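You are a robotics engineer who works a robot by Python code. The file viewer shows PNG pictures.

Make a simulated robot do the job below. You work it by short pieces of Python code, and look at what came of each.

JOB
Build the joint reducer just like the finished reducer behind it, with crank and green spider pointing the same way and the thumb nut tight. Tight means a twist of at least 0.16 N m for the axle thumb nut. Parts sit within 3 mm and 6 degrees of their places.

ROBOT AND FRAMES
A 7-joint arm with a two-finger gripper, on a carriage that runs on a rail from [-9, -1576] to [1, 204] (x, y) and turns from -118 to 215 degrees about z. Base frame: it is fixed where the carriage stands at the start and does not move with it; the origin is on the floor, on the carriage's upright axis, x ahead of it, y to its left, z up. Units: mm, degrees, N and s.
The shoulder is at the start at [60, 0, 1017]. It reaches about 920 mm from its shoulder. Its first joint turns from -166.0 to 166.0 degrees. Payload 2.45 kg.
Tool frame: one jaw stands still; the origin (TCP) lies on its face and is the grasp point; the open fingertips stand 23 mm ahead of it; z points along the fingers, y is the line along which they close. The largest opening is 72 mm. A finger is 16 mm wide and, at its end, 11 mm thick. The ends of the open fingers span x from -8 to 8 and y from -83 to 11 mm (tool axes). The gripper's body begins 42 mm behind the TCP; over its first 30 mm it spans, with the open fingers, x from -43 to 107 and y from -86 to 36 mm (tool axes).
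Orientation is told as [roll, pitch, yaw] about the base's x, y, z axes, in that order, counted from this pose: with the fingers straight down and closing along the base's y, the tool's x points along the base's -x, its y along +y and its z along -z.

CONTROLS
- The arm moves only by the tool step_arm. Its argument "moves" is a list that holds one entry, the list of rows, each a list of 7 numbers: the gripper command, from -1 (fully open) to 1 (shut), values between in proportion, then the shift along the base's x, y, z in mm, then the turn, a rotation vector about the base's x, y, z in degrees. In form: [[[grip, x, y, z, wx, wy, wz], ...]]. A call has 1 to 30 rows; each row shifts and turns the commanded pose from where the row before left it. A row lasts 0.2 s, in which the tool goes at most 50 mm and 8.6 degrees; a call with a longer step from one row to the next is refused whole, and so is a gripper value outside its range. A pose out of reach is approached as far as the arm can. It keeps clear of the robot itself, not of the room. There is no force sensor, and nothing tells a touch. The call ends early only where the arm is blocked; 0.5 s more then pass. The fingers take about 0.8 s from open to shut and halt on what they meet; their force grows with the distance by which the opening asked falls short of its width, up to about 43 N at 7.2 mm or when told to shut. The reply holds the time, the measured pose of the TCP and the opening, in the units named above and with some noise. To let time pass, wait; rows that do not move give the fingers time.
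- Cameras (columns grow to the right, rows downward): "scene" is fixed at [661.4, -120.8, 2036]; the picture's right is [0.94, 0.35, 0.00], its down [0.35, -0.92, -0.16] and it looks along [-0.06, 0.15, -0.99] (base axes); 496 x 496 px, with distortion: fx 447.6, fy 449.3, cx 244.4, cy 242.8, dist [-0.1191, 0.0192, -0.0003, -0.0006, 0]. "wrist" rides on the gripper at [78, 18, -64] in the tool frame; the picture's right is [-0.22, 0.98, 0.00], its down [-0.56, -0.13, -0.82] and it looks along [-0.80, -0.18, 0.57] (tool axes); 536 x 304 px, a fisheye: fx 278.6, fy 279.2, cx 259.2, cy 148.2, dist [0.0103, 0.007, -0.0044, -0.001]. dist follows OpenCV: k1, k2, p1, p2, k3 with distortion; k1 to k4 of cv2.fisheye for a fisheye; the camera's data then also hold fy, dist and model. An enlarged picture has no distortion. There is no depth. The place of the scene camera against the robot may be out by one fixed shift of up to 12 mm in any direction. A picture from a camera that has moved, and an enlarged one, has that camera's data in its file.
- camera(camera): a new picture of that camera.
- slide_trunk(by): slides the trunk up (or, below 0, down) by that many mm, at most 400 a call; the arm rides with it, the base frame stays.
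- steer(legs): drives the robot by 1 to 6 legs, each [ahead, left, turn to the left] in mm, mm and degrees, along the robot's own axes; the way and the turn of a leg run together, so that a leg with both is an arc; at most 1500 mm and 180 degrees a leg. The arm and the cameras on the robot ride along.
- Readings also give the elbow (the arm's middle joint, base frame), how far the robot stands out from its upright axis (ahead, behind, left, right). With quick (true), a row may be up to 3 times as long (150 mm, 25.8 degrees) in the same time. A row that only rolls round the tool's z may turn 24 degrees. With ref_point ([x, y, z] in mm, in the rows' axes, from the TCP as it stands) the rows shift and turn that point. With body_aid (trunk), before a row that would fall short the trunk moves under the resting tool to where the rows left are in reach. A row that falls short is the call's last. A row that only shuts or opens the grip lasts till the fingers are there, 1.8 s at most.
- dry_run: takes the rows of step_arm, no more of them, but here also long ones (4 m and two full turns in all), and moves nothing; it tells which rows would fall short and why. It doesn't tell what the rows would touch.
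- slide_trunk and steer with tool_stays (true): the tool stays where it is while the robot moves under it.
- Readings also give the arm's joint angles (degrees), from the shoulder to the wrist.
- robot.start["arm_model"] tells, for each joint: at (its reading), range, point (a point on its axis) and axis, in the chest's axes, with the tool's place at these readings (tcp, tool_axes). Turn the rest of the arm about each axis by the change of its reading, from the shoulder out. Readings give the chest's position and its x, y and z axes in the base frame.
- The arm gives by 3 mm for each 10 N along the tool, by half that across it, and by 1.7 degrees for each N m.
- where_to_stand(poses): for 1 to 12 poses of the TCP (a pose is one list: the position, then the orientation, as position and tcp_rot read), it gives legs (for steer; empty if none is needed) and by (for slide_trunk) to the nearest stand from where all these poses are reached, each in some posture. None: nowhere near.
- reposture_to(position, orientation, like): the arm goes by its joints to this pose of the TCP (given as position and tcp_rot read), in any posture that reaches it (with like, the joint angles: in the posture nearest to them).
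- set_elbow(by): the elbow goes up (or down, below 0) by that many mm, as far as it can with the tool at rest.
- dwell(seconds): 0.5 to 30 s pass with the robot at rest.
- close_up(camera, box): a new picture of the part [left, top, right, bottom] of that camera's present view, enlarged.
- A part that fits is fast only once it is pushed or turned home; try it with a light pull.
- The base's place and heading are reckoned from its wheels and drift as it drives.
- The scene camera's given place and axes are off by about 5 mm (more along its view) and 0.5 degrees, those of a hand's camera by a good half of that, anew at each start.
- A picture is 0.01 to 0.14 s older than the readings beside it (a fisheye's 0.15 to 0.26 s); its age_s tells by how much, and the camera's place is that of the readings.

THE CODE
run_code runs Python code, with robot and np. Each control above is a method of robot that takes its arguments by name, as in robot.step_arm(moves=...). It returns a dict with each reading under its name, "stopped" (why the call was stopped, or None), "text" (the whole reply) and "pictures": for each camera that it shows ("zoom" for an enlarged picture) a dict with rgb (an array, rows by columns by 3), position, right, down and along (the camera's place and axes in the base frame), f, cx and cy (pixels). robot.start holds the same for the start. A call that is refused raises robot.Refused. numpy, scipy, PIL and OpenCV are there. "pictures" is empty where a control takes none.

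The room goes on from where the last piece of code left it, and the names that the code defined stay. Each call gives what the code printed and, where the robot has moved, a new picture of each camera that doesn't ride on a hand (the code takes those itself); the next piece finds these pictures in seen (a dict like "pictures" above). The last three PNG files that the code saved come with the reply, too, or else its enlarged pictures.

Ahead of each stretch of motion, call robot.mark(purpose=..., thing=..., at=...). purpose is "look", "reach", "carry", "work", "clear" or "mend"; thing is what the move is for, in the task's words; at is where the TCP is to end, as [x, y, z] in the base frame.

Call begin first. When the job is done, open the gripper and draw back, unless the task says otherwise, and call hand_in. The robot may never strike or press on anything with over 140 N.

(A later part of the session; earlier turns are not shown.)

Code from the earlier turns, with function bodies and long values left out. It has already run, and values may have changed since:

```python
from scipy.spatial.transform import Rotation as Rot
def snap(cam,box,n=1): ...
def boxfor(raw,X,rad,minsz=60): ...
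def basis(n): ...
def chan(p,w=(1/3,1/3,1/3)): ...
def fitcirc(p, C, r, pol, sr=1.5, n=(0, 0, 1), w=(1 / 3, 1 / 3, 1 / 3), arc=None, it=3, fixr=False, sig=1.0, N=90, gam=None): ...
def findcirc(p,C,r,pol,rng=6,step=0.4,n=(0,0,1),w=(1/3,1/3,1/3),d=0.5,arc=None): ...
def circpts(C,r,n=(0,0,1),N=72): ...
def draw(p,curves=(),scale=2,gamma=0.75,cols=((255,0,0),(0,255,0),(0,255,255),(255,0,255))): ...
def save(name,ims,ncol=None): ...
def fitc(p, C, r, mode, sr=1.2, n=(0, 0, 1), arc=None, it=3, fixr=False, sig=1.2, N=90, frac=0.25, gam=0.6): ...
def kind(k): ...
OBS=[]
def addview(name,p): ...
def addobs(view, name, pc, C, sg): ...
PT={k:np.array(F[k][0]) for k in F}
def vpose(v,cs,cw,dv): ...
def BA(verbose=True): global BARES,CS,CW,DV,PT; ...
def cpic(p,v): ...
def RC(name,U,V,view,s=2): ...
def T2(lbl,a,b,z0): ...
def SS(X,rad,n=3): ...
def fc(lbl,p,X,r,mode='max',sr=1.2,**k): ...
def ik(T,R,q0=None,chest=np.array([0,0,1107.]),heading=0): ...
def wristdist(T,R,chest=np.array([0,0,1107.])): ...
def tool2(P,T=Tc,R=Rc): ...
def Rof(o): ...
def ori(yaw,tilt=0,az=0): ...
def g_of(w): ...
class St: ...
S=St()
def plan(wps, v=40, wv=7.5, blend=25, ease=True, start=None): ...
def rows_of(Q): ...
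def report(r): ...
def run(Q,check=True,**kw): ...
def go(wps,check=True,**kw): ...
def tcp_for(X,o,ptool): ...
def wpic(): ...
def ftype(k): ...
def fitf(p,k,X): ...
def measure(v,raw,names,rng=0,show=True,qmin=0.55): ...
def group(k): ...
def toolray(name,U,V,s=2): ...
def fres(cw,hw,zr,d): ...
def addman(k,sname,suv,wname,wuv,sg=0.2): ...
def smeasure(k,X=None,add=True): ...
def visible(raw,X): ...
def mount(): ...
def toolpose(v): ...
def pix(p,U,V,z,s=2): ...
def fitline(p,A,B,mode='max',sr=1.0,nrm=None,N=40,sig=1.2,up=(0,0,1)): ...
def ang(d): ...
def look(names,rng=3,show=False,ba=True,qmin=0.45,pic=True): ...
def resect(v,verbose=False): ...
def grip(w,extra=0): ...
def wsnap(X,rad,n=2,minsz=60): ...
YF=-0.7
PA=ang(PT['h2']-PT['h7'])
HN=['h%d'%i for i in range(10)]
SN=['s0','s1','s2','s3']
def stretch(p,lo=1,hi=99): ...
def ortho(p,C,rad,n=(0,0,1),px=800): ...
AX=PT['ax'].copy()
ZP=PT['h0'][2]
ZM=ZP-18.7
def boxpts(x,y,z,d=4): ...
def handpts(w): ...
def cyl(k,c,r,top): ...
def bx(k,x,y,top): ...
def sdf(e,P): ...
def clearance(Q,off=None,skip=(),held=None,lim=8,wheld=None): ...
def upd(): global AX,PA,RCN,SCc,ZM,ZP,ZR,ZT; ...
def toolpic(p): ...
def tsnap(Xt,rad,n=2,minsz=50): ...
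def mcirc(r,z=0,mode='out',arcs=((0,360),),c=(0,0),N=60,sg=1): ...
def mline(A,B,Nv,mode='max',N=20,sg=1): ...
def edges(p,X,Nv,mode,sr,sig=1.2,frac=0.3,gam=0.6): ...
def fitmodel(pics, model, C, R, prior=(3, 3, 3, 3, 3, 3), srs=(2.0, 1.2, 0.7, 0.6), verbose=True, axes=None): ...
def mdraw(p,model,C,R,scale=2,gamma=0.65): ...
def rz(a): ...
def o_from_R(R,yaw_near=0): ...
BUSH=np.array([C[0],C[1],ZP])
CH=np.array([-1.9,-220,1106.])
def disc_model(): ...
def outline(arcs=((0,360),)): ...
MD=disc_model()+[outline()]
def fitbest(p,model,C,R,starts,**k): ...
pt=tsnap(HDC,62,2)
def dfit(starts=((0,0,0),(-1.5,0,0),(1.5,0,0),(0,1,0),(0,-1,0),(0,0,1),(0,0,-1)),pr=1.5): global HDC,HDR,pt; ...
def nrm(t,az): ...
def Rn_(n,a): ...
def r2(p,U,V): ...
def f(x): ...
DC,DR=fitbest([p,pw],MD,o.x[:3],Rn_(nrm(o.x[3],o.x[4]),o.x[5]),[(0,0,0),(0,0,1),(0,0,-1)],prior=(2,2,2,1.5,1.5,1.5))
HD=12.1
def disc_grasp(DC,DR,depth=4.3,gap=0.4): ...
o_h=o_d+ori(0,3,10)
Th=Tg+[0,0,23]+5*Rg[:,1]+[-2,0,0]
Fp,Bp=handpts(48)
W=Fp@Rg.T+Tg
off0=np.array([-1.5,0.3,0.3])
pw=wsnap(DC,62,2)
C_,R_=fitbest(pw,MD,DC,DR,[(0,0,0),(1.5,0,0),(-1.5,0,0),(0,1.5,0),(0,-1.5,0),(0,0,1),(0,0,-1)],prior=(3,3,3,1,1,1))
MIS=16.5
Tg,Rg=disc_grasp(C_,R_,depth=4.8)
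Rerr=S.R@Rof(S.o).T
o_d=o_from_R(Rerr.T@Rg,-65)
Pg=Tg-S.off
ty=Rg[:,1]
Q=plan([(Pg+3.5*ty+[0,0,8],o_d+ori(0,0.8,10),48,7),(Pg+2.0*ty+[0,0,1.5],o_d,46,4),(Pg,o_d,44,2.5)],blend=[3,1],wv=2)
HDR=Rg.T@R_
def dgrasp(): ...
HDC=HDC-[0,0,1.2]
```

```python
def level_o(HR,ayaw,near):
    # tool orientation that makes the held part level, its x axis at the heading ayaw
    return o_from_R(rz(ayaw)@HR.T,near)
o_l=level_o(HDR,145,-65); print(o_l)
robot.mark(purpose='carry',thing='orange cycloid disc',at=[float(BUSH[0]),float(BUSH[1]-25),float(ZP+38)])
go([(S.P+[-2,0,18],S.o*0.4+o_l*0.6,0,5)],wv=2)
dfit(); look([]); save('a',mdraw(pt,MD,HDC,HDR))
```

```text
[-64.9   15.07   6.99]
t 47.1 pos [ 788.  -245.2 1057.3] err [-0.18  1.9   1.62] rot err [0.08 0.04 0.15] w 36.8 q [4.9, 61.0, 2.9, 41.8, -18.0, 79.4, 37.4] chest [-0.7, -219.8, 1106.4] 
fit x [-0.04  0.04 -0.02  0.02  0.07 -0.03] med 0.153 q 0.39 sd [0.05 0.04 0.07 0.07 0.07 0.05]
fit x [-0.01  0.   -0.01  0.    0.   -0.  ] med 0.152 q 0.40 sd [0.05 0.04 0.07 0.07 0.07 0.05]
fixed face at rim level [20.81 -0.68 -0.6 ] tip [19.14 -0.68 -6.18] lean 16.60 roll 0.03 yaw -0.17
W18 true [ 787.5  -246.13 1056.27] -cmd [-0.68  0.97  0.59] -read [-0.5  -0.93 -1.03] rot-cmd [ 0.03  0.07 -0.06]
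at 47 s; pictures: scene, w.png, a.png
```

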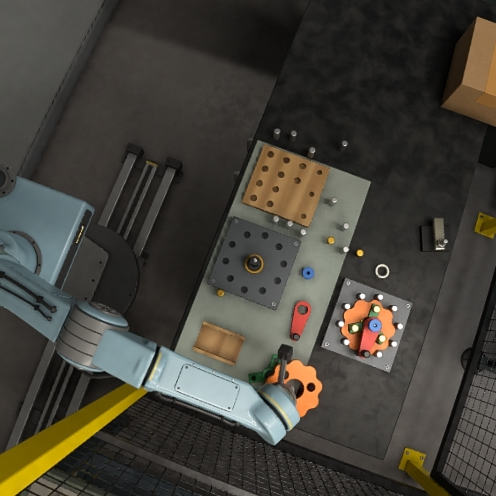

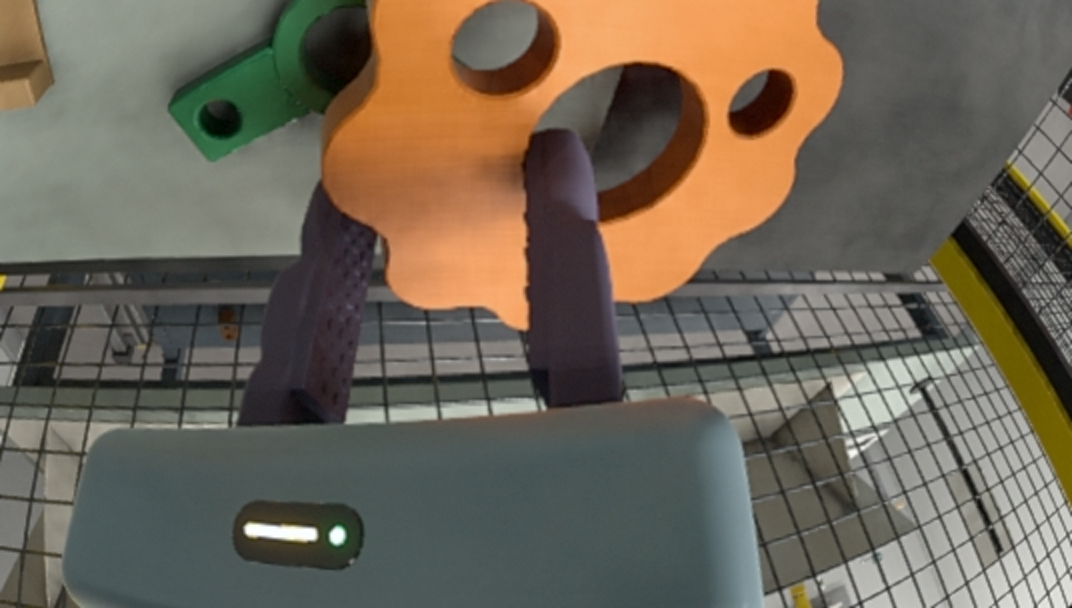

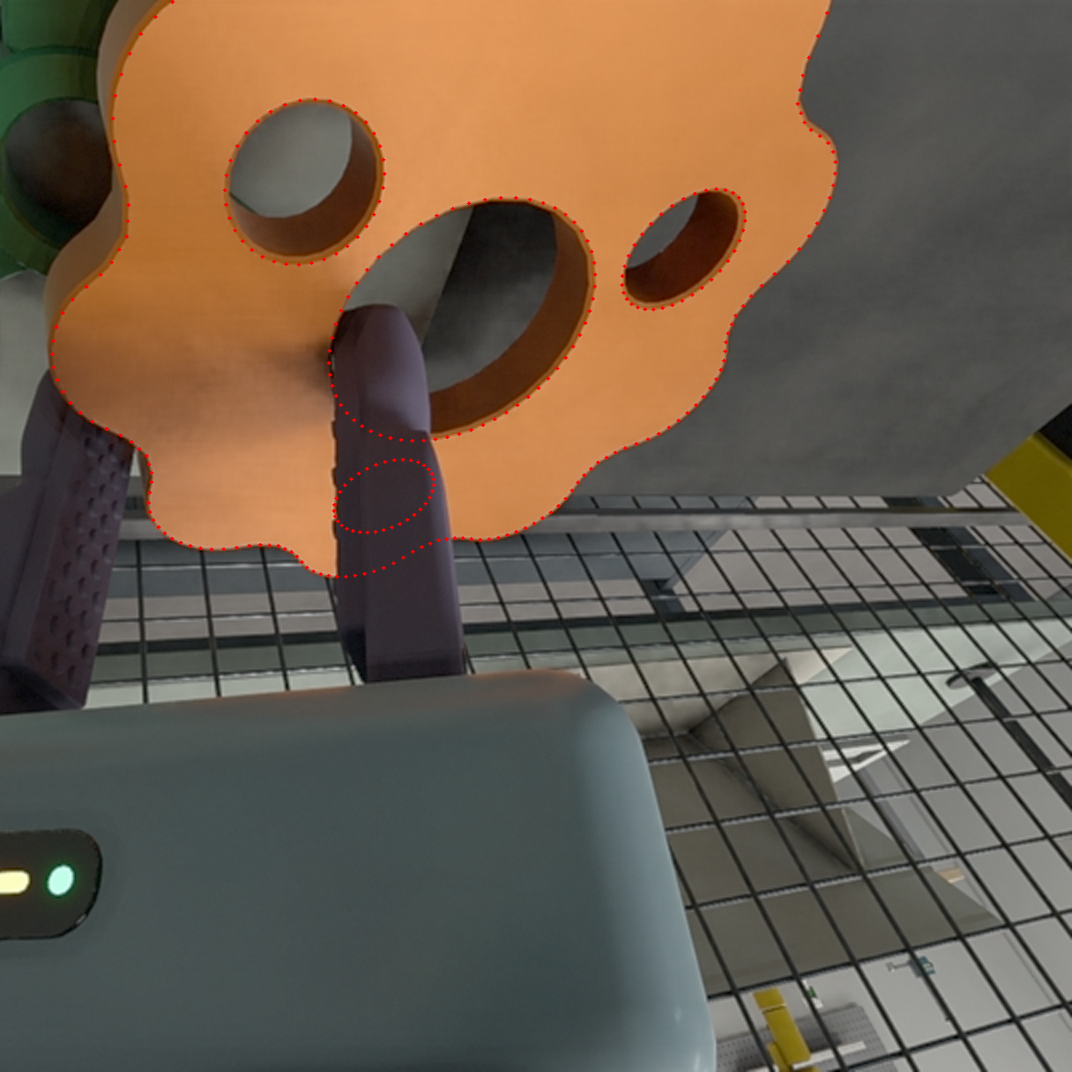

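```python
o_dp=level_o(HDR,PA+120,0); print(o_dp)
Tf=tcp_for(BUSH+[0,0,20.4],o_dp,HDC); off0=np.array([-1.,0.5,0.3]); Th=tcp_for(BUSH+[0,-2,51+HD],o_dp,HDC)-off0
robot.mark(purpose='carry',thing='orange cycloid disc',at=[float(x) for x in Tf])
hd=np.vstack([circpts([0,0,-HD],r_) for r_ in (21.25,30,40,50,56,61.4)])@HDR.T+HDC
oa=level_o(HDR,152,-60); ob=level_o(HDR,PA+110,-10)
Q=plan([(S.P+[-18,8,45],oa,0,20),(Th+[28,-50,19],ob,0,28),(Th+[0,0,17],o_dp,0,18),(Th,o_dp,0,9)],blend=[25,30,8],wv=6)
c=clearance(Q,off=off0,held=hd,wheld=37); print(len(Q))
if min(list(c.values())+[9])>3:
    run(Q); dfit(); look(HN+SN+['ax','nut','crh','knob','t0','t1','p7','p8','p9'],rng=3,show=True)
    print('disc rel',S.T+S.R@HDC-BUSH,'normal',S.R@HDR[:,2],'dir',ang(S.R@HDR[:,0])-PA)
```

```text
[-0.2   0.13 16.6 ]
clearance {('held', 'shaft'): 5.8}
17
t 50.6 pos [ 636.7  -41.2 1098.7] err [1.44 1.31 1.06] rot err [ 0.2  -0.23  0.01] w 36.8 q [2.9, 41.9, 26.1, 79.0, -19.7, 66.8, -0.8] chest [-0.6, -219.7, 1106.7] 
fit x [-0.07 -0.02 -0.08  0.05  0.05  0.03] med 0.179 q 0.34 sd [0.07 0.04 0.08 0.08 0.08 0.06]
fit x [ 0.    0.02 -0.   -0.01 -0.01 -0.04] med 0.166 q 0.37 sd [0.07 0.04 0.08 0.07 0.08 0.06]
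fixed face at rim level [20.74 -0.62 -0.6 ] tip [19.04 -0.59 -6.25] lean 16.67 roll 0.34 yaw -0.32
Xh1 d4.2 r9.98 q0.94; h7 d0.5 r7.79 q0.68; Xh8 d3.5 r9.97 q0.89; s2 d3.5 r3.80 q0.46; s3 d3.1 r3.74 q0.58; ax d1.2 r1.95 q1.00; Xnut d3.0 r5.98 q0.92; crh d2.2 r11.71 q0.49; t0 d4.3 r3.61 q0.86; p8 d3.3 r5.09 q0.64; Xp9 d4.2 r3.26 q0.86
Xh1 d0.0 r9.97 q0.91; h7 d0.2 r7.83 q0.67; Xh8 d0.0 r9.93 q0.94; s2 d0.1 r3.93 q0.48; Xs3 d0.3 r3.93 q0.42; ax d0.0 r1.98 q1.00; Xnut d0.0 r5.95 q0.93; crh d0.1 r11.90 q0.47; t0 d0.1 r3.66 q0.82; p8 d0.6 r5.17 q0.62; p9 d0.7 r5.09 q0.66
resect 7 res [0.08 0.27 0.11 0.05 0.02 0.12 0.14] sd [0.11 0.12 0.16 0.05 0.04 0.03]
W19 true [ 635.98  -41.78 1099.6 ] -cmd [0.72 0.73 1.96] -read [-0.72 -0.58  0.9 ] rot-cmd [ 0.25 -0.26  0.08]
disc rel [ 1.72 -1.79 64.92] normal [ 0. -0.  1.] dir -239.96819804725254
at 51 s; pictures: scene, w.png, feat.png
```

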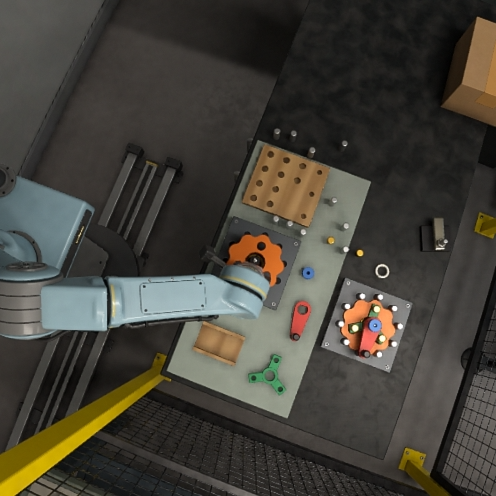

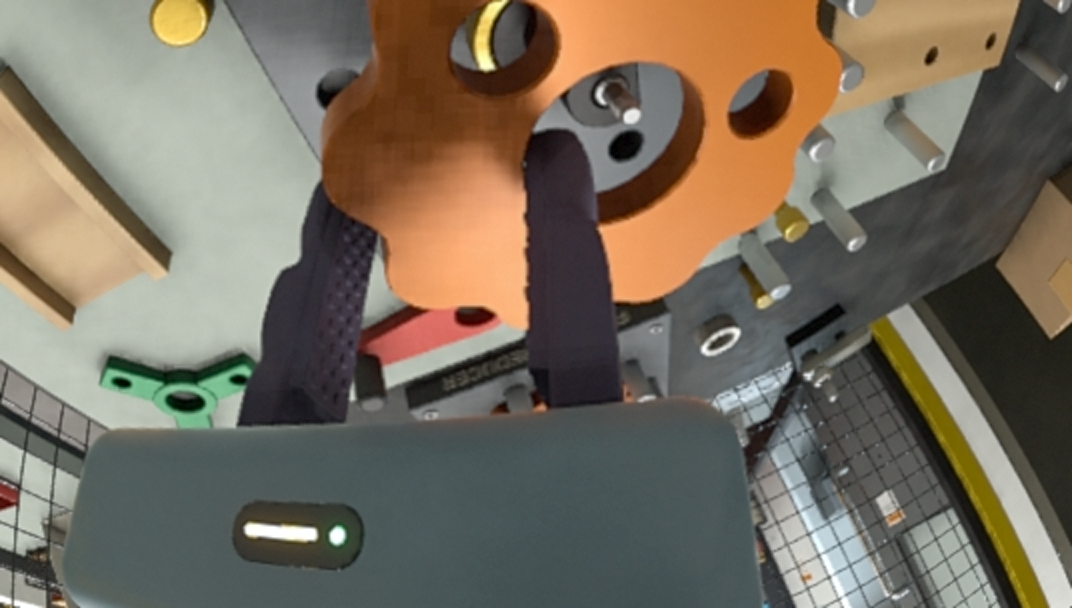

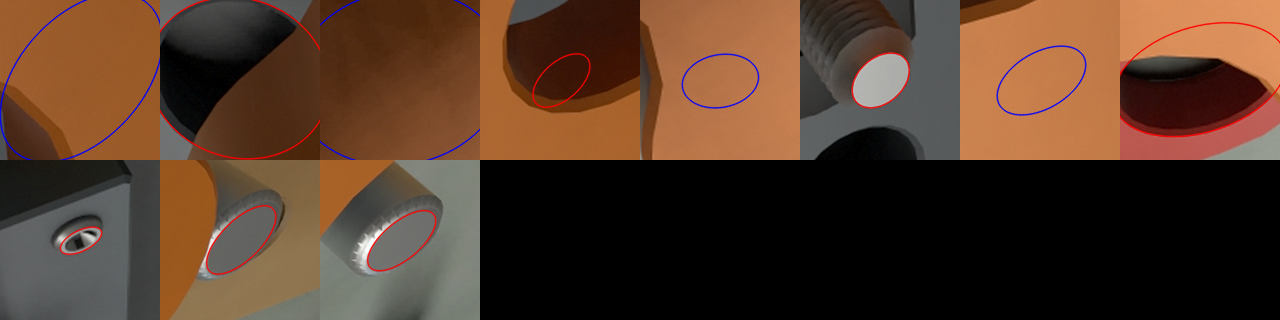

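```python
def relook(names,drop=(),rng=1.0,qmin=0.55,show=False):
    v=S.v; OBS[:]=[o for o in OBS if not(o[0]==v and o[1] in drop)]
    if names: measure(v,S.raw,names,rng=rng,show=show,qmin=qmin)
    resect(v,True); S.T,S.R=toolpose(v); S.off=S.T-S.P; print('off',S.off)
relook(['h0','b3','wh','q1','q2','p5','p6','p10','t1'],drop=['s2','crh'])
def drel():
    c=S.T+S.R@HDC; R=S.R@HDR; print('disc rel',c-BUSH,'tilt',np.degrees(R[:2,2]),'dir',(ang(R[:,0])-PA)%360); return c,R
c,R=drel()
ps=SS(c+[0,15,0],70,3); cs,Rs_=fitmodel(ps,MD,c,R,prior=(2,2,0.2,0.2,0.2,1)); print('scene',cs-c,Rot.from_matrix(Rs_@R.T).as_rotvec(degrees=True))
d=BUSH+[0,-0.3,15.6+HD]-c
go([(S.P+[d[0],-0.3,-8],S.o,0,7),(S.P+[d[0],d[1]-1.2,d[2]+8],S.o,0,9),(S.P+d,S.o,0,4)],blend=4)
dfit(starts=((0,0,0),)); look(['ax','t0','t1','wh','p5','p6','p10','q1','q2','b3','h7','knob','b1'],rng=2,qmin=0.55,show=True); c,R=drel()
ps=SS(c+[0,15,0],70,3); cs,Rs_=fitmodel(ps,MD,c,R,prior=(2,2,0.2,0.2,0.2,1)); print('scene',cs-c,Rot.from_matrix(Rs_@R.T).as_rotvec(degrees=True)); save('a',mdraw(ps,MD,cs,Rs_))
```

```text
b3 d0.0 r6.34 q0.92; Xwh d0.6 r11.92 q0.40; q1 d0.2 r5.52 q0.68; Xq2 d1.4 r6.48 q0.42; Xp5 d0.3 r4.88 q0.51; p6 d0.4 r5.15 q0.64; p10 d0.2 r4.96 q0.60
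resect 9 res [0.09 0.13 0.07 0.12 0.11 0.01 0.16 0.21 0.13] sd [0.09 0.1  0.14 0.04 0.04 0.02]
off [0.69 0.77 2.01]
disc rel [ 1.7  -1.75 64.96] tilt [ 0.07 -0.16] dir 120.01497734867263
fit x [-0.02  0.19  0.15 -0.15  0.06  0.08] med 0.232 q 0.31 sd [0.03 0.04 0.19 0.18 0.19 0.05]
scene [ 0.11 -0.16  0.15] [0.16 0.02 0.08]
t 52.2 pos [ 634.4  -37.9 1061.9] err [0.84 3.16 1.51] rot err [ 0.2  -0.23  0.01] w 36.8 q [2.6, 44.1, 25.6, 81.8, -18.4, 61.0, 0.8] chest [-0.7, -219.8, 1106.7] 
fit x [ 0.01  0.01  0.01 -0.01  0.01 -0.  ] med 0.194 q 0.31 sd [0.06 0.03 0.07 0.07 0.08 0.06]
fit x [-0.   -0.   -0.01 -0.01 -0.    0.01] med 0.183 q 0.33 sd [0.06 0.03 0.07 0.07 0.08 0.06]
fixed face at rim level [20.78 -0.6  -0.6 ] tip [19.09 -0.56 -6.29] lean 16.59 roll 0.39 yaw -0.24
ax d0.4 r1.96 q1.00; t0 d0.9 r3.73 q0.69; Xwh d1.1 r12.43 q0.44; p5 d1.7 r4.79 q0.61; Xp6 d1.9 r4.88 q0.49; Xp10 d1.7 r4.55 q0.58; Xq1 d0.9 r5.35 q0.49; Xq2 d0.3 r5.83 q0.40; b3 d0.4 r6.44 q1.00; Xh7 d0.0 r9.92 q0.94; b1 d0.5 r6.36 q0.60
ax d0.1 r1.98 q1.00; t0 d0.2 r3.69 q0.76; Xwh d0.3 r12.19 q0.40; Xp5 d0.5 r4.57 q0.46; p6 d0.5 r4.86 q0.56; Xp10 d0.5 r4.30 q0.41; Xq1 d0.2 r5.35 q0.40; Xq2 d0.8 r5.89 q0.46; b3 d0.1 r6.46 q1.00; Xh7 d0.0 r9.96 q0.91; Xb1 d0.3 r6.12 q0.51
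resect 4 res [0.08 0.04 0.06 0.05] sd [0.11 0.1  0.13 0.06 0.05 0.03]
W20 true [ 635.08  -39.66 1062.78] -cmd [1.52 1.4  2.4 ] -read [ 0.68 -1.76  0.88] rot-cmd [ 0.14 -0.11  0.02]
disc rel [ 0.74  0.34 28.11] tilt [ 0.25 -0.15] dir 120.0676930247314
fit x [ 0.2  -0.45  0.16 -0.13  0.04 -0.27] med 0.263 q 0.27 sd [0.03 0.04 0.19 0.18 0.19 0.06]
scene [-0.4   0.29  0.16] [ 0.13  0.03 -0.27]
at 52 s; pictures: scene, w.png, feat.png, a.png
```

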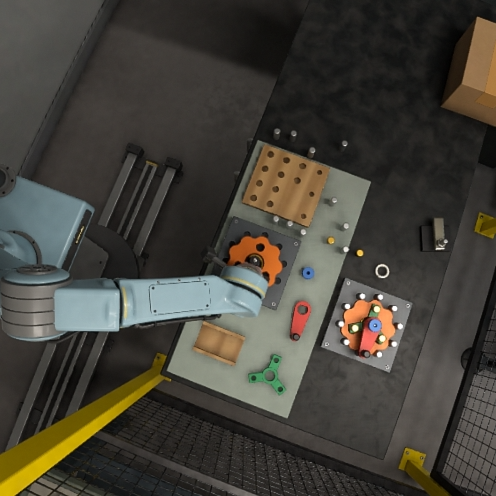

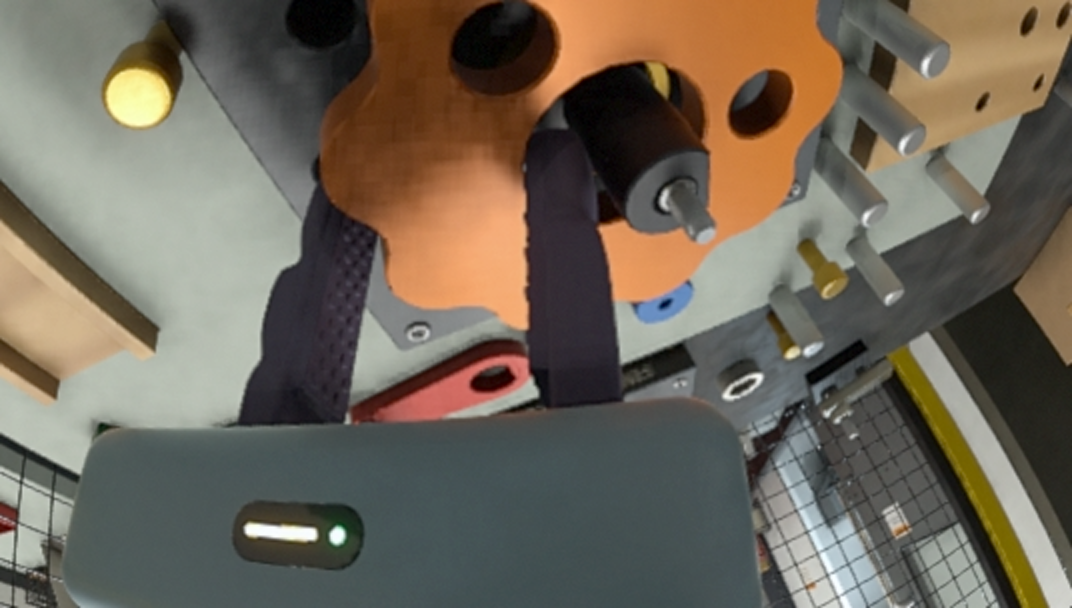

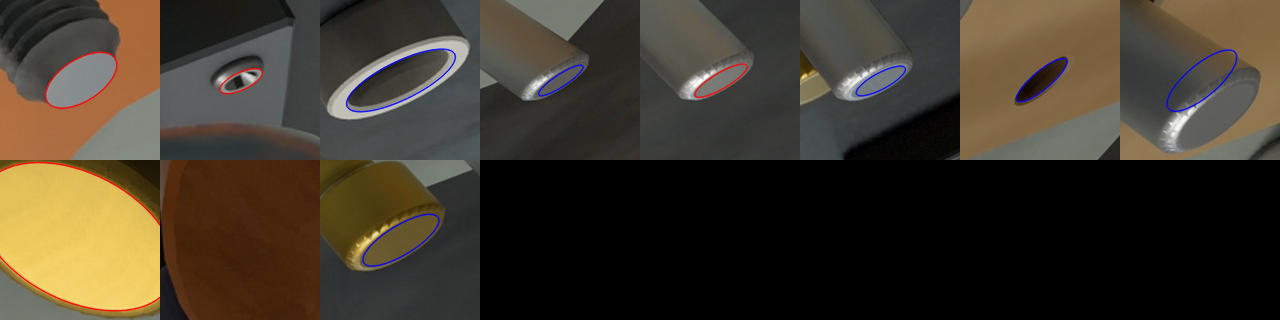

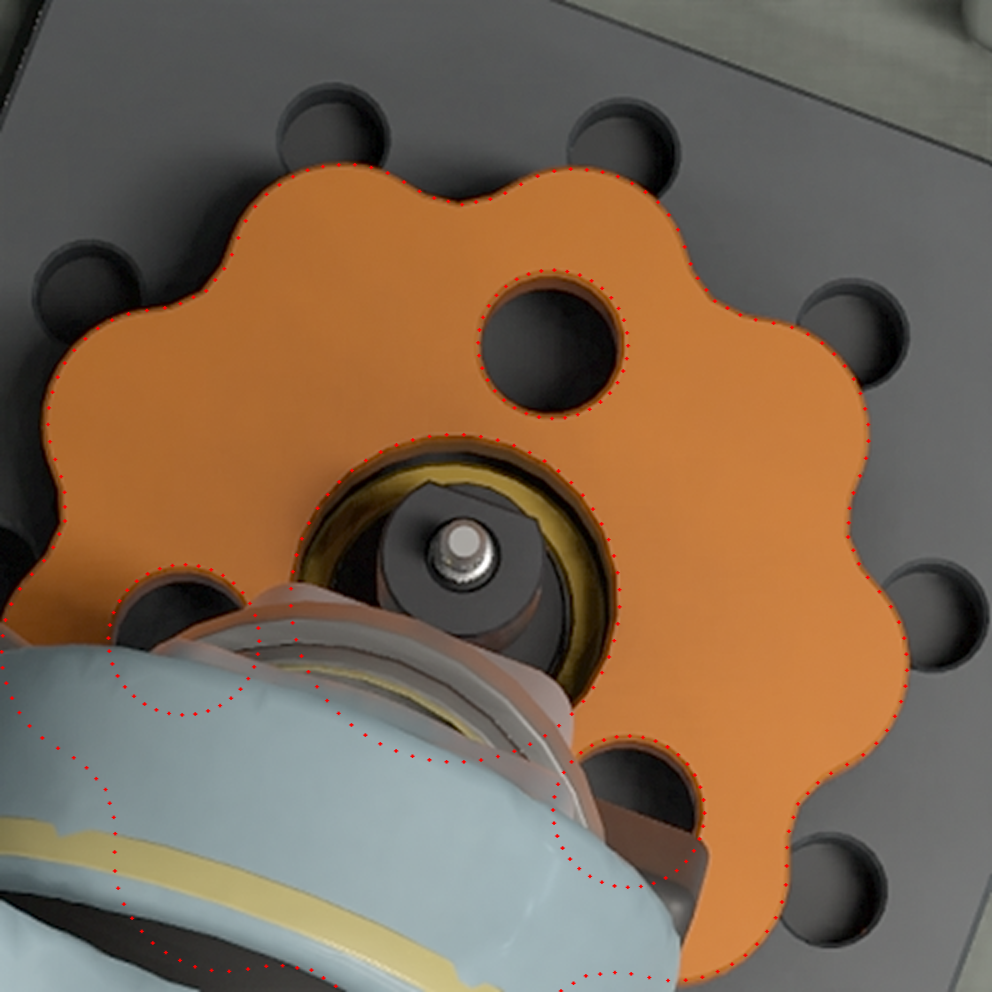

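```python
go([(S.P+[-0.6,-0.35,-2],S.o,0,2),(S.P+[-0.6,-0.35,-7.7],S.o,0,2.5)],blend=0.5)
dfit(starts=((0,0,0),(0,0,-1))); look(['ax','t0','s3','b3','crh','p8','p7','nut'],rng=2,qmin=0.55); c,R=drel()
ps=SS(c+[0,15,0],70,3); cs,Rs_=fitmodel(ps,MD,c,R,prior=(2,2,0.2,0.2,0.2,1)); print('scene',cs-c,Rot.from_matrix(Rs_@R.T).as_rotvec(degrees=True))
```

```text
t 53.4 pos [ 634.8  -39.6 1055.8] err [1.84 1.81 3.11] rot err [-0.2  -0.22  0.01] w 36.8 q [2.4, 44.4, 25.3, 82.4, -18.3, 59.9, 1.1] chest [-0.9, -219.7, 1106.8] 
fit x [ 0.06 -0.01  0.03 -0.12 -0.12  0.  ] med 0.202 q 0.34 sd [0.06 0.04 0.07 0.07 0.08 0.06]
fit x [ 0.   -0.    0.01 -0.01  0.    0.  ] med 0.196 q 0.34 sd [0.06 0.04 0.07 0.07 0.08 0.06]
fixed face at rim level [20.77 -0.69 -0.6 ] tip [19.08 -0.67 -6.25] lean 16.62 roll 0.13 yaw -0.23
ax d2.6 r2.00 q0.96; s3 d2.9 r3.64 q1.00; b3 d2.4 r6.50 q0.99; p8 d2.2 r5.10 q0.64; p7 d2.2 r5.08 q0.64; nut d2.6 r4.06 q0.79
ax d0.1 r1.98 q0.97; s3 d0.1 r3.61 q1.00; b3 d0.0 r6.44 q1.00; p8 d0.1 r4.99 q0.61; p7 d0.1 r5.09 q0.61; nut d0.1 r4.04 q0.79
resect 6 res [0.06 0.04 0.04 0.02 0.04 0.05] sd [0.09 0.09 0.1  0.05 0.06 0.04]
W21 true [ 632.88  -39.67 1055.37] -cmd [-0.08  1.74  2.69] -read [-1.92 -0.07 -0.43] rot-cmd [-0.07 -0.2   0.04]
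disc rel [-1.33  0.27 20.57] tilt [-0.09  0.09] dir 120.01644187196223
fit x [-0.65  0.17  0.16 -0.19  0.01 -0.12] med 0.231 q 0.33 sd [0.03 0.04 0.19 0.18 0.19 0.06]
scene [0.65 0.18 0.16] [ 0.17  0.09 -0.12]
at 53 s; pictures: scene, w.png
```

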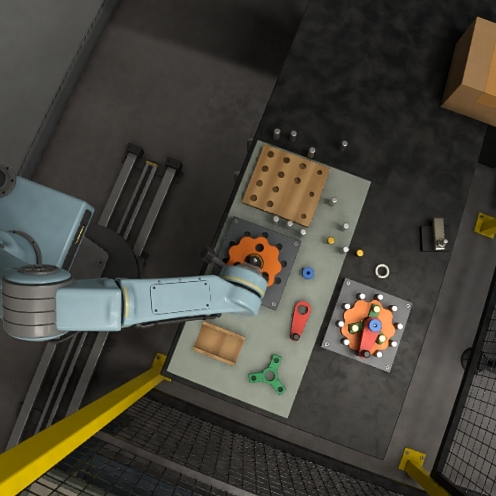

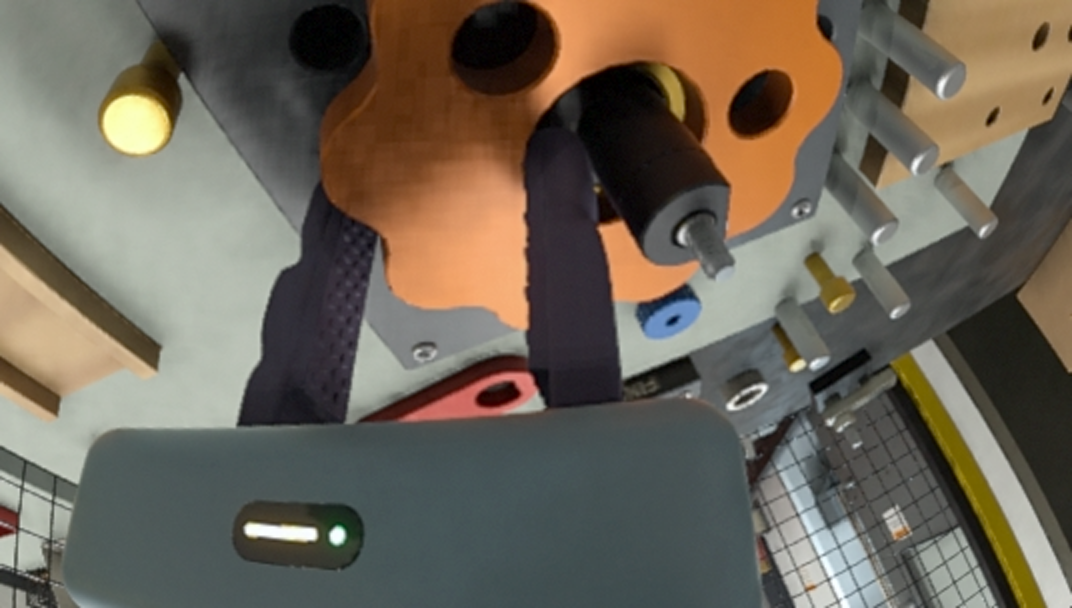

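```python
robot.mark(purpose='clear',thing='orange cycloid disc',at=[float(x) for x in S.P+[0,-20,60]])
grip(41.5)
look(['ax','s3','b3','s2','nut'],rng=2,qmin=0.55)
def disc_now(z=None,show=True):
    c0=np.array([AX[0],AX[1]-4.1,ZP+HD]); R=rz(PA+120)
    ps=SS(c0,70,3); return ps,c0,R
ps,c0,R_=disc_now(); pw=wsnap(c0,62,2)
cw,Rw=fitbest(pw,MD,c0,R_,[(0,0,0),(0,0,2),(0,0,4),(0,0,8)],prior=(2,2,3,2,2,2)); print(cw-c0,np.degrees(Rw[:2,2]),(ang(Rw[:,0])-PA)%360)
save('a',mdraw(pw,MD,cw,Rw))
```

```text
t 54.0 pos [ 634.3  -36.4 1057.5] err [1.34 5.01 4.81] rot err [ 0.   -0.12  0.21] w 39.9 q [2.4, 44.4, 25.5, 82.2, -18.2, 60.1, 1.1] chest [-1.0, -219.4, 1106.8] 
ax d1.7 r2.07 q0.56; Xs3 d2.8 r4.32 q0.62; b3 d3.3 r6.56 q1.00; Xs2 d3.2 r4.39 q0.77; Xnut d3.8 r3.35 q0.64
Xax d0.2 r2.07 q0.54; Xs3 d1.3 r3.23 q0.29; b3 d0.2 r6.39 q1.00; Xs2 d0.5 r3.73 q0.33; Xnut d0.0 r5.99 q0.90
resect 1 res [0.01] sd [0.42 0.68 1.06 0.15 0.15 0.15]
W22 true [ 632.84  -37.21 1056.13] -cmd [-0.12  4.2   3.44] -read [-1.46 -0.81 -1.37] rot-cmd [-0.01 -0.14  0.14]
fit x [-0.08  0.02 -0.04  0.07  0.19 -0.  ] med 0.175 q 0.33 sd [0.07 0.03 0.07 0.07 0.08 0.06]
[-0.77  1.76  3.45] [0.63 3.08] 119.88014916704066
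at 54 s; pictures: scene, w.png, a.png
```

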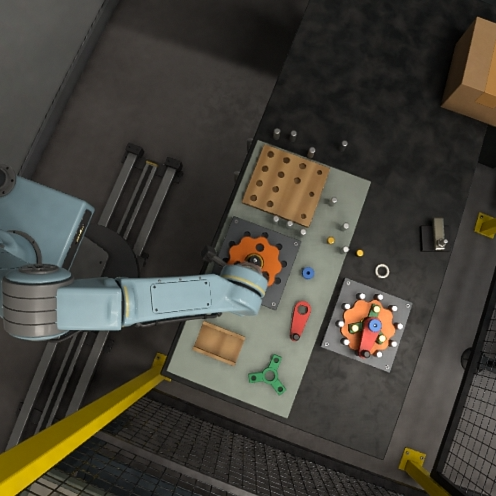

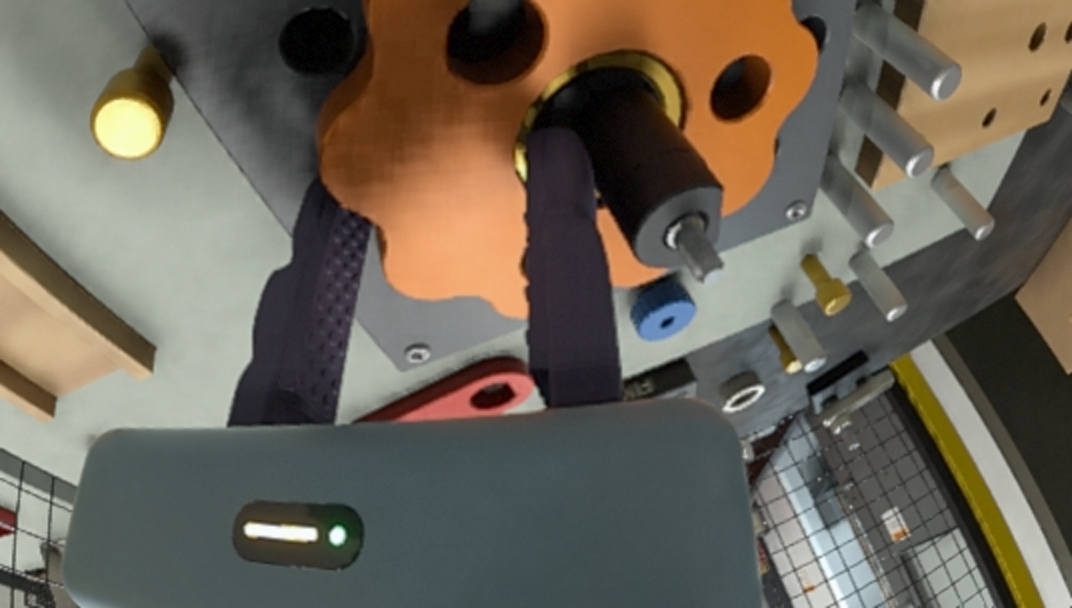

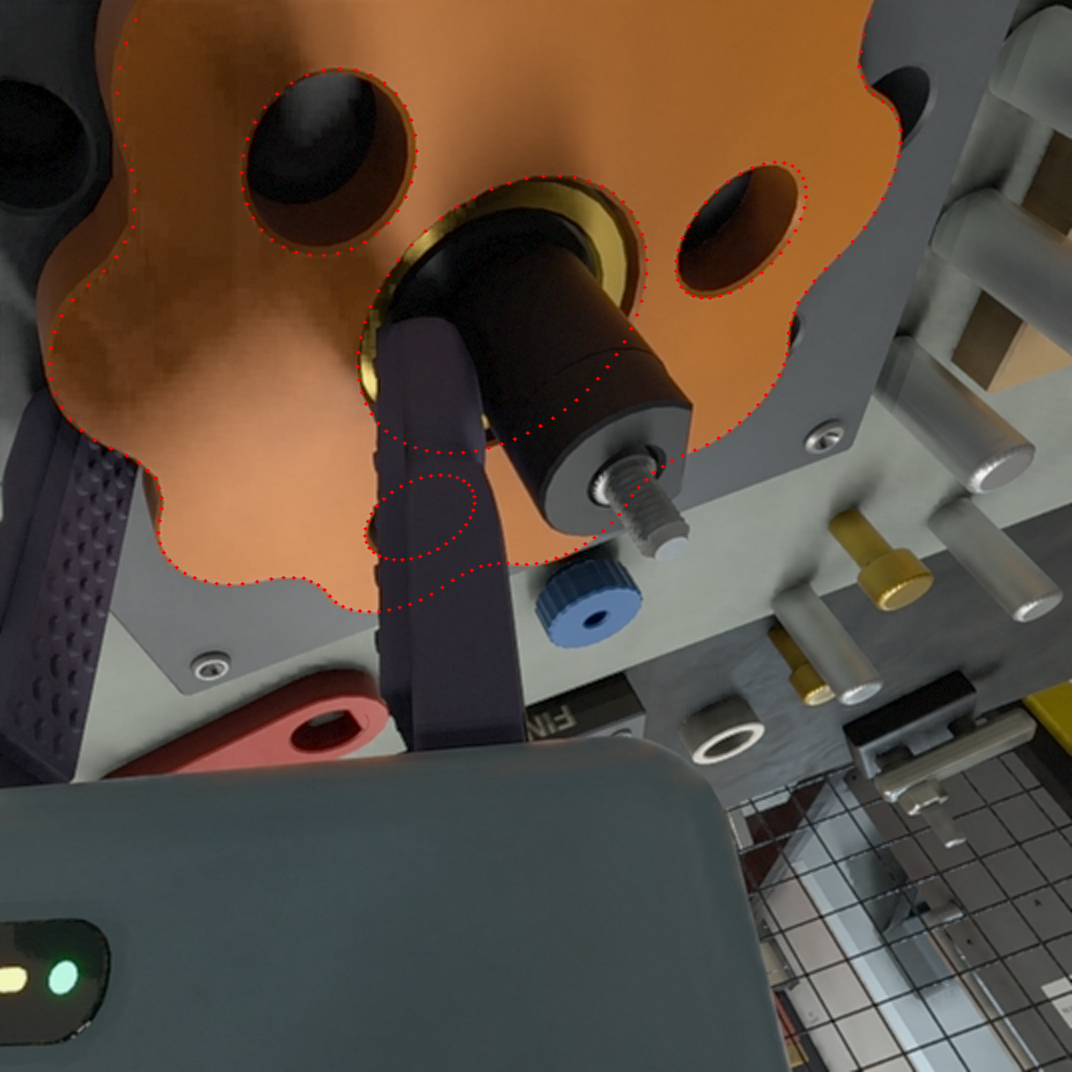

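```python
zt=Rof(S.o)[:,2]
go([(S.P-zt*5,S.o,41.5,5),(S.P-zt*30,S.o,44,14),(S.P-zt*30+[10,-25,30],S.o*[1,0.6,0.6],44,25)],blend=[2,12])
ps,c0,R_=disc_now(); look(['ax','s3','b3','h7','h6','h8','nut','crh'],rng=3,qmin=0.55); pw=wsnap(c0,62,2)
cw,Rw=fitbest([pw,ps],MD,c0,R_,[(0,0,0),(0,0,2),(0,0,4)],prior=(2,2,3,2,2,2)); print(cw-c0,np.degrees(Rw[:2,2]),(ang(Rw[:,0])-PA)%360)
save('a',mdraw(ps,MD,cw,Rw))
```

```text
t 55.7 pos [ 643.9  -73.9 1112.4] err [1.01 1.08 0.96] rot err [ 0.24 -0.06 -0.2 ] w 43.7 q [2.5, 41.1, 23.4, 76.2, -26.4, 73.4, -2.1] chest [-1.5, -220.2, 1107.2] 
ax d1.9 r2.00 q1.00; s3 d2.7 r3.64 q1.00; h8 d2.4 r7.95 q0.60; nut d2.1 r4.04 q0.88
ax d0.0 r1.99 q1.00; s3 d0.1 r3.62 q1.00; h8 d0.1 r7.91 q0.60; nut d0.1 r4.03 q0.87
resect 4 res [0.03 0.1  0.07 0.05] sd [0.18 0.18 0.25 0.1  0.07 0.06]
W23 true [ 643.41  -74.18 1110.75] -cmd [ 0.52  0.8  -0.69] -read [-0.49 -0.28 -1.65] rot-cmd [ 0.5  -0.16 -0.19]
Traceback (most recent call last):
  File "code61", line 4, in <module>
    ps,c0,R_=disc_now(); look(['ax','s3','b3','h7','h6','h8','nut','crh'],rng=3,qmin=0.55); pw=wsnap(c0,62,2)
                                                                                               ~~~~~^^^^^^^^^
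  File "code31", line 6, in wsnap
    def wsnap(X,rad,n=2,minsz=60): return cpic(snap('wrist',boxfor(cpic(S.raw,S.v),X,rad,minsz),n),S.v)
                                               ~~~~^^^^^^^^^^^^^^^^^^^^^^^^^^^^^^^^^^^^^^^^^^^^^^^
  File "code11", line 23, in snap
    p=robot.close_up(camera=cam, box=[float(b) for b in box])['pictures']['zoom']; acc.append(p['rgb'].astype(np.float32))
                                                        ^^^
TypeError: 'NoneType' object is not iterable
at 56 s; pictures: scene, w.png
```

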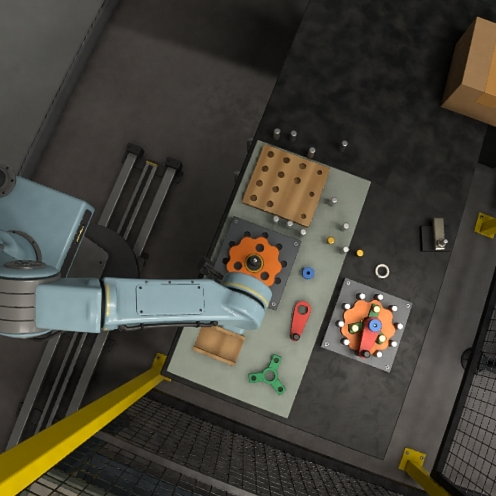

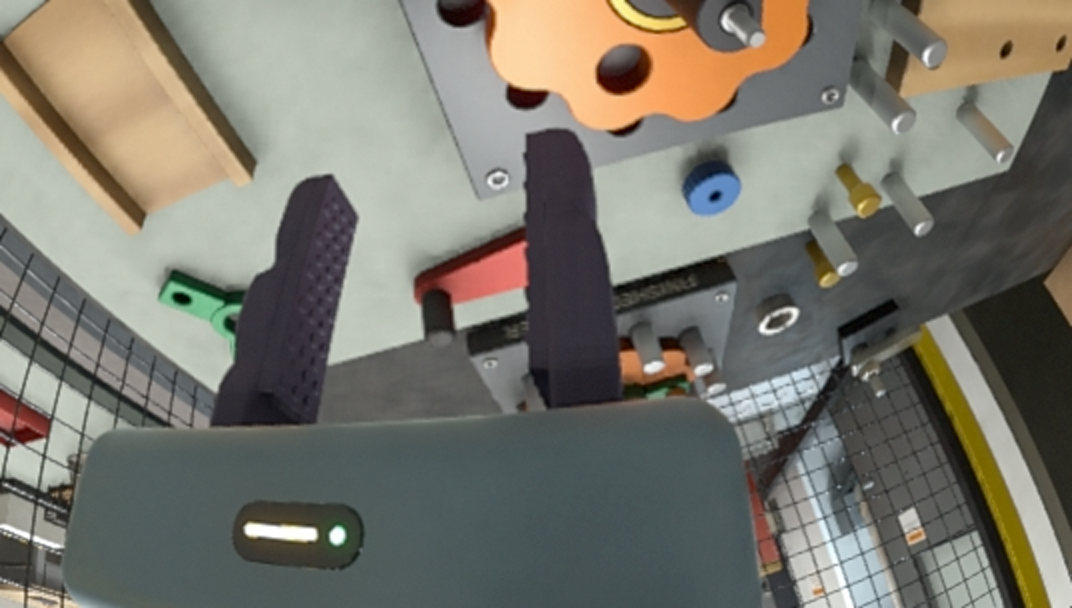

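```python
pw=cpic(snap('wrist',[235,0,415,120],2),S.v)
cw,Rw=fitbest([pw,ps],MD,c0,R_,[(0,0,0),(0,0,2),(0,0,4)],prior=(2,2,3,2,2,2)); print('disc',cw-c0,np.degrees(Rw[:2,2]),(ang(Rw[:,0])-PA)%360)
def gaps(cw,Rw):
    o=outline(); P=(o['X']+0.55*o['N'])@Rw.T+cw
    print('pin gaps',[round(float(np.linalg.norm(P[:,:2]-PT[h][:2],axis=1).min()-6.9),2) for h in HN])
gaps(cw,Rw)
p=SS([AX[0],AX[1],ZP+30],25,5); im=ortho(p,[AX[0],AX[1],ZP+46.3],15,px=500); im1=((im/255)**0.5*330).clip(0,255).astype(np.uint8)
save('a',[mdraw(ps,MD,cw,Rw,scale=1),im1])
psp=SS([757,-232,1009.8],58,5); save('b',((ortho(psp,[757,-232,1009.8],55,px=1101)/255)**0.7*255).astype(np.uint8))
```

```text
fit x [ 0.01  0.    0.01 -0.   -0.    0.01] med 0.208 q 0.33 sd [0.03 0.02 0.09 0.1  0.11 0.05]
disc [-0.12  0.95 -0.17] [ 0.16 -0.01] 120.27630253244877
pin gaps [0.15, 0.02, -0.07, 0.09, 0.22, 0.65, 1.09, 1.28, 0.97, 0.47]
at 56 s; pictures: a.png, b.png
```

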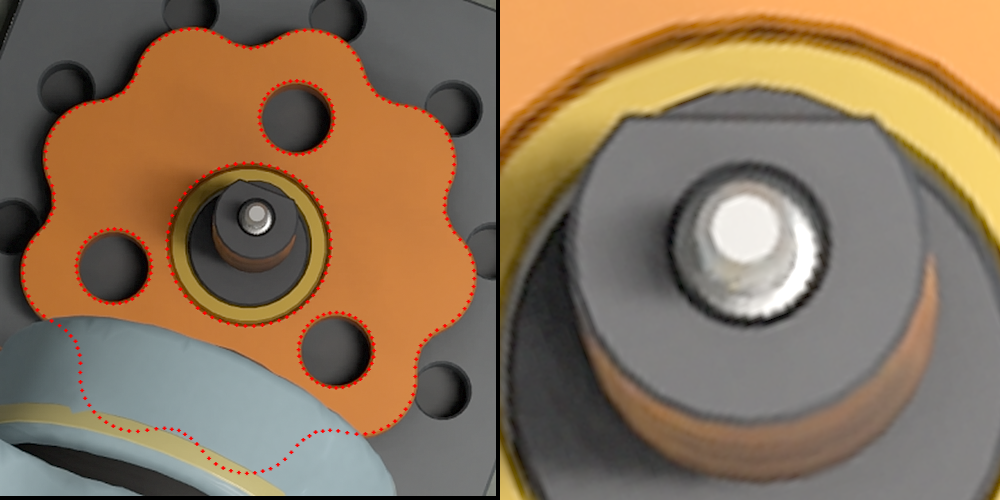

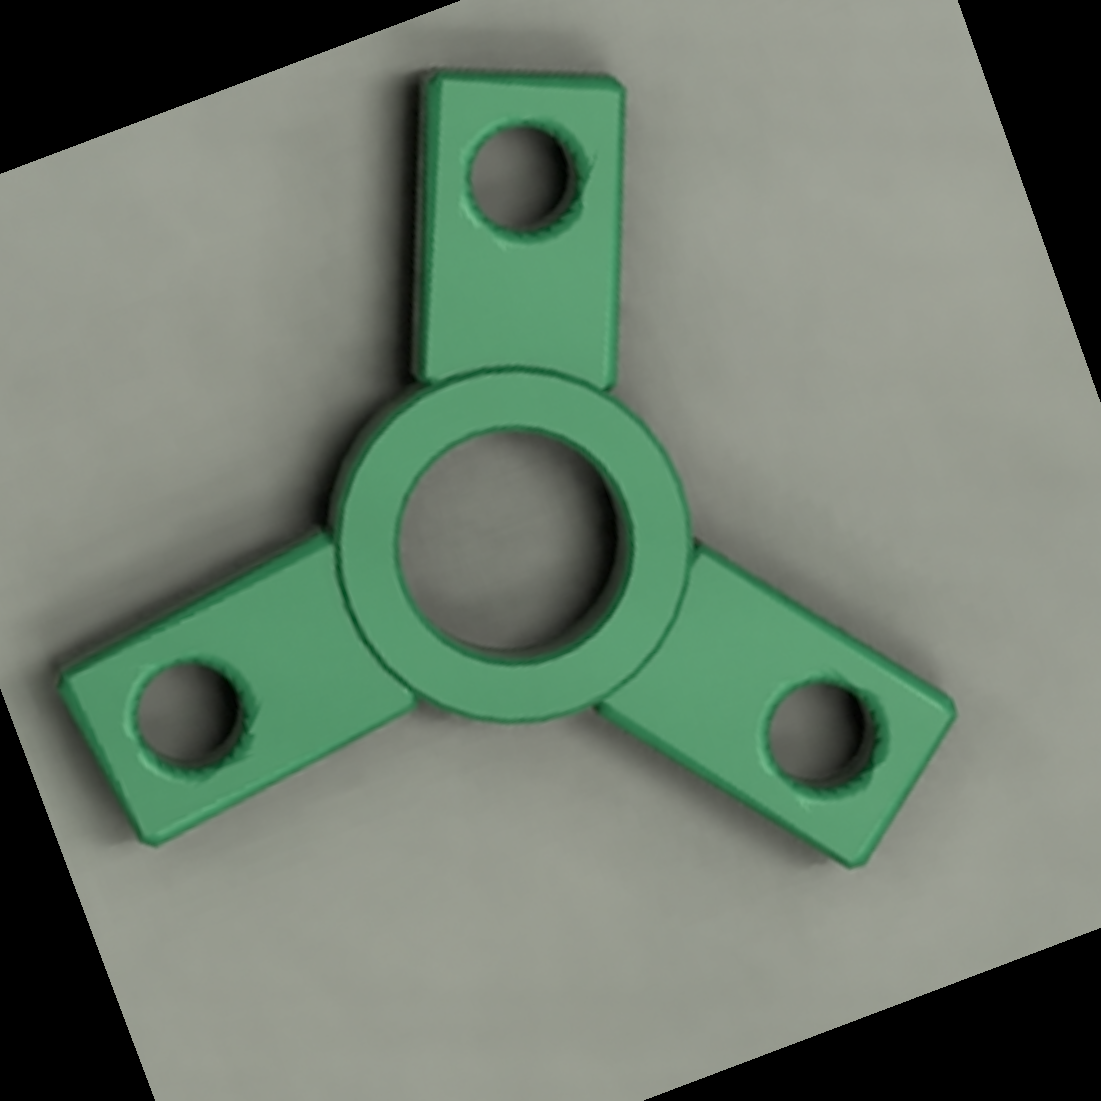

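```python
DISC=(cw,Rw); cyl('disc',cw,61.4,ZP+12.1)
c=np.array([757+(515-550)/10,-232-(545-550)/10,1009.8]); C1,r1,e,q=fitc(psp,c,11.9,'out'); print(C1,r1,q); C2,r2_,e,q=fitc(psp,c,17.4,'in',sr=0.8); print(C2,r2_,q)
hs=[]
for a in (88,208,328):
    C,r,e,q=fitc(psp,C1+36.5*np.array([np.cos(np.radians(a)),np.sin(np.radians(a)),0]),6.3,'out',sr=1.0); hs.append(C); print(ang(C-C1),np.linalg.norm(C-C1),r,q)
def spider_model():
    m=[mcirc(r1,0,'out',N=60,sg=0.7),mcirc(r2_,0,'in',N=60,sg=0.7)]
    for a in (0,120,240):
        R=rz(a)
        for A,B,Nv in (([21,9.3,0],[45,9.3,0],[0,1,0]),([21,-9.3,0],[45,-9.3,0],[0,-1,0]),([46.3,-8,0],[46.3,8,0],[1,0,0])): m.append(mline(R@A,R@B,R@Nv,'in',N=12,sg=2))
        m.append(mcirc(6.35,0,'out',c=(R@[36.5,0,0])[:2],N=24,sg=2))
    return m
MS=spider_model(); SPC,SPR=fitmodel(psp,MS,C1,rz(208),prior=(1,1,0.05,0.05,0.05,2)); print(SPC,ang(SPR[:,0])%360)
HS=SPC[2]-ZM; print(HS)
def sp_grasp(C,R,gap=0.4):
    Rg=np.c_[R[:,0],-R[:,1],-R[:,2]]; return C+R@np.array([31,-(10+gap-YF),23-(HS-1.7)]),Rg
Tg,Rg=sp_grasp(SPC,SPR); o_s=o_from_R(Rg,28); print(Tg,o_s)
robot.mark(purpose='reach',thing='green spider',at=[float(x) for x in Tg])
off0=np.array([-1.,0.8,0.8]); Th=Tg+[0,0,19]+3.5*Rg[:,1]-off0
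Q=plan([(Th+[-8,16,28],o_s,32),(Th,o_s,30,14)],v=36,blend=22); clearance(Q); run(Q)
look(['crh','knob','t1','s3','nut','t0','t3'],rng=3,qmin=0.55)
pw=wsnap(SPC,48,2); C_,R_=fitbest(pw,MS,SPC,SPR,[(0,0,0),(1,0,0),(-1,0,0),(0,1,0),(0,-1,0)],prior=(2,2,2,0.3,0.3,1)); print(C_-SPC,Rot.from_matrix(R_@SPR.T).as_rotvec(degrees=True)); save('a',mdraw(pw,MS,C_,R_))
```

```text
[ 753.32 -231.52 1009.8 ] 12.065824933149887 1.0
[ 753.32 -231.51 1009.8 ] 17.253261783051666 0.9888888888888889
87.80088105946027 36.57940342306446 6.258832800763742 0.7888888888888889
-151.99753115681446 36.698312855813846 6.673916283089447 0.5222222222222223
-31.466758080794975 36.6327934687028 6.257593189439569 0.7444444444444445
fit x [-0.01 -0.   -0.   -0.    0.    0.05] med 0.079 q 0.73 sd [0.02 0.02 0.05 0.05 0.05 0.08]
[ 753.32 -231.51 1009.8 ] 208.05354618081074
9.712727224561377
[ 720.74 -236.29 1024.78] [28.05 -0.    0.  ]
clearance {}
t 57.8 pos [ 721.7 -232.6 1044.8] err [1.6  1.41 1.82] rot err [ 0.18 -0.13 -0.05] w 30.3 q [10.5, 54.9, 20.8, 59.5, -41.0, 80.9, -42.3] chest [-1.4, -220.3, 1107.2] 
crh d2.8 r12.07 q0.74; Xknob d3.6 r5.49 q0.36; Xs3 d2.0 r4.23 q0.53; Xnut d2.6 r4.16 q0.42; Xt0 d2.9 r3.00 q0.50
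crh d0.0 r11.97 q0.74; Xknob d0.5 r6.13 q0.61; Xs3 d1.2 r3.87 q0.49; Xnut d0.8 r4.13 q0.46; Xt0 d0.7 r3.49 q0.38
resect 1 res [0.] sd [0.73 0.95 0.63 0.14 0.15 0.14]
W24 true [ 720.46 -232.79 1042.53] -cmd [ 0.36  1.22 -0.46] -read [-1.24 -0.19 -2.27] rot-cmd [ 0.3  -0.04 -0.11]
fit x [ 0.37 -0.16  0.34  0.05 -0.25  0.03] med 0.147 q 0.47 sd [0.22 0.09 0.21 0.11 0.16 0.1 ]
[ 0.72  0.91 -0.17] [-0.34  0.61 -0.04]
at 58 s; pictures: scene, w.png, a.png
```

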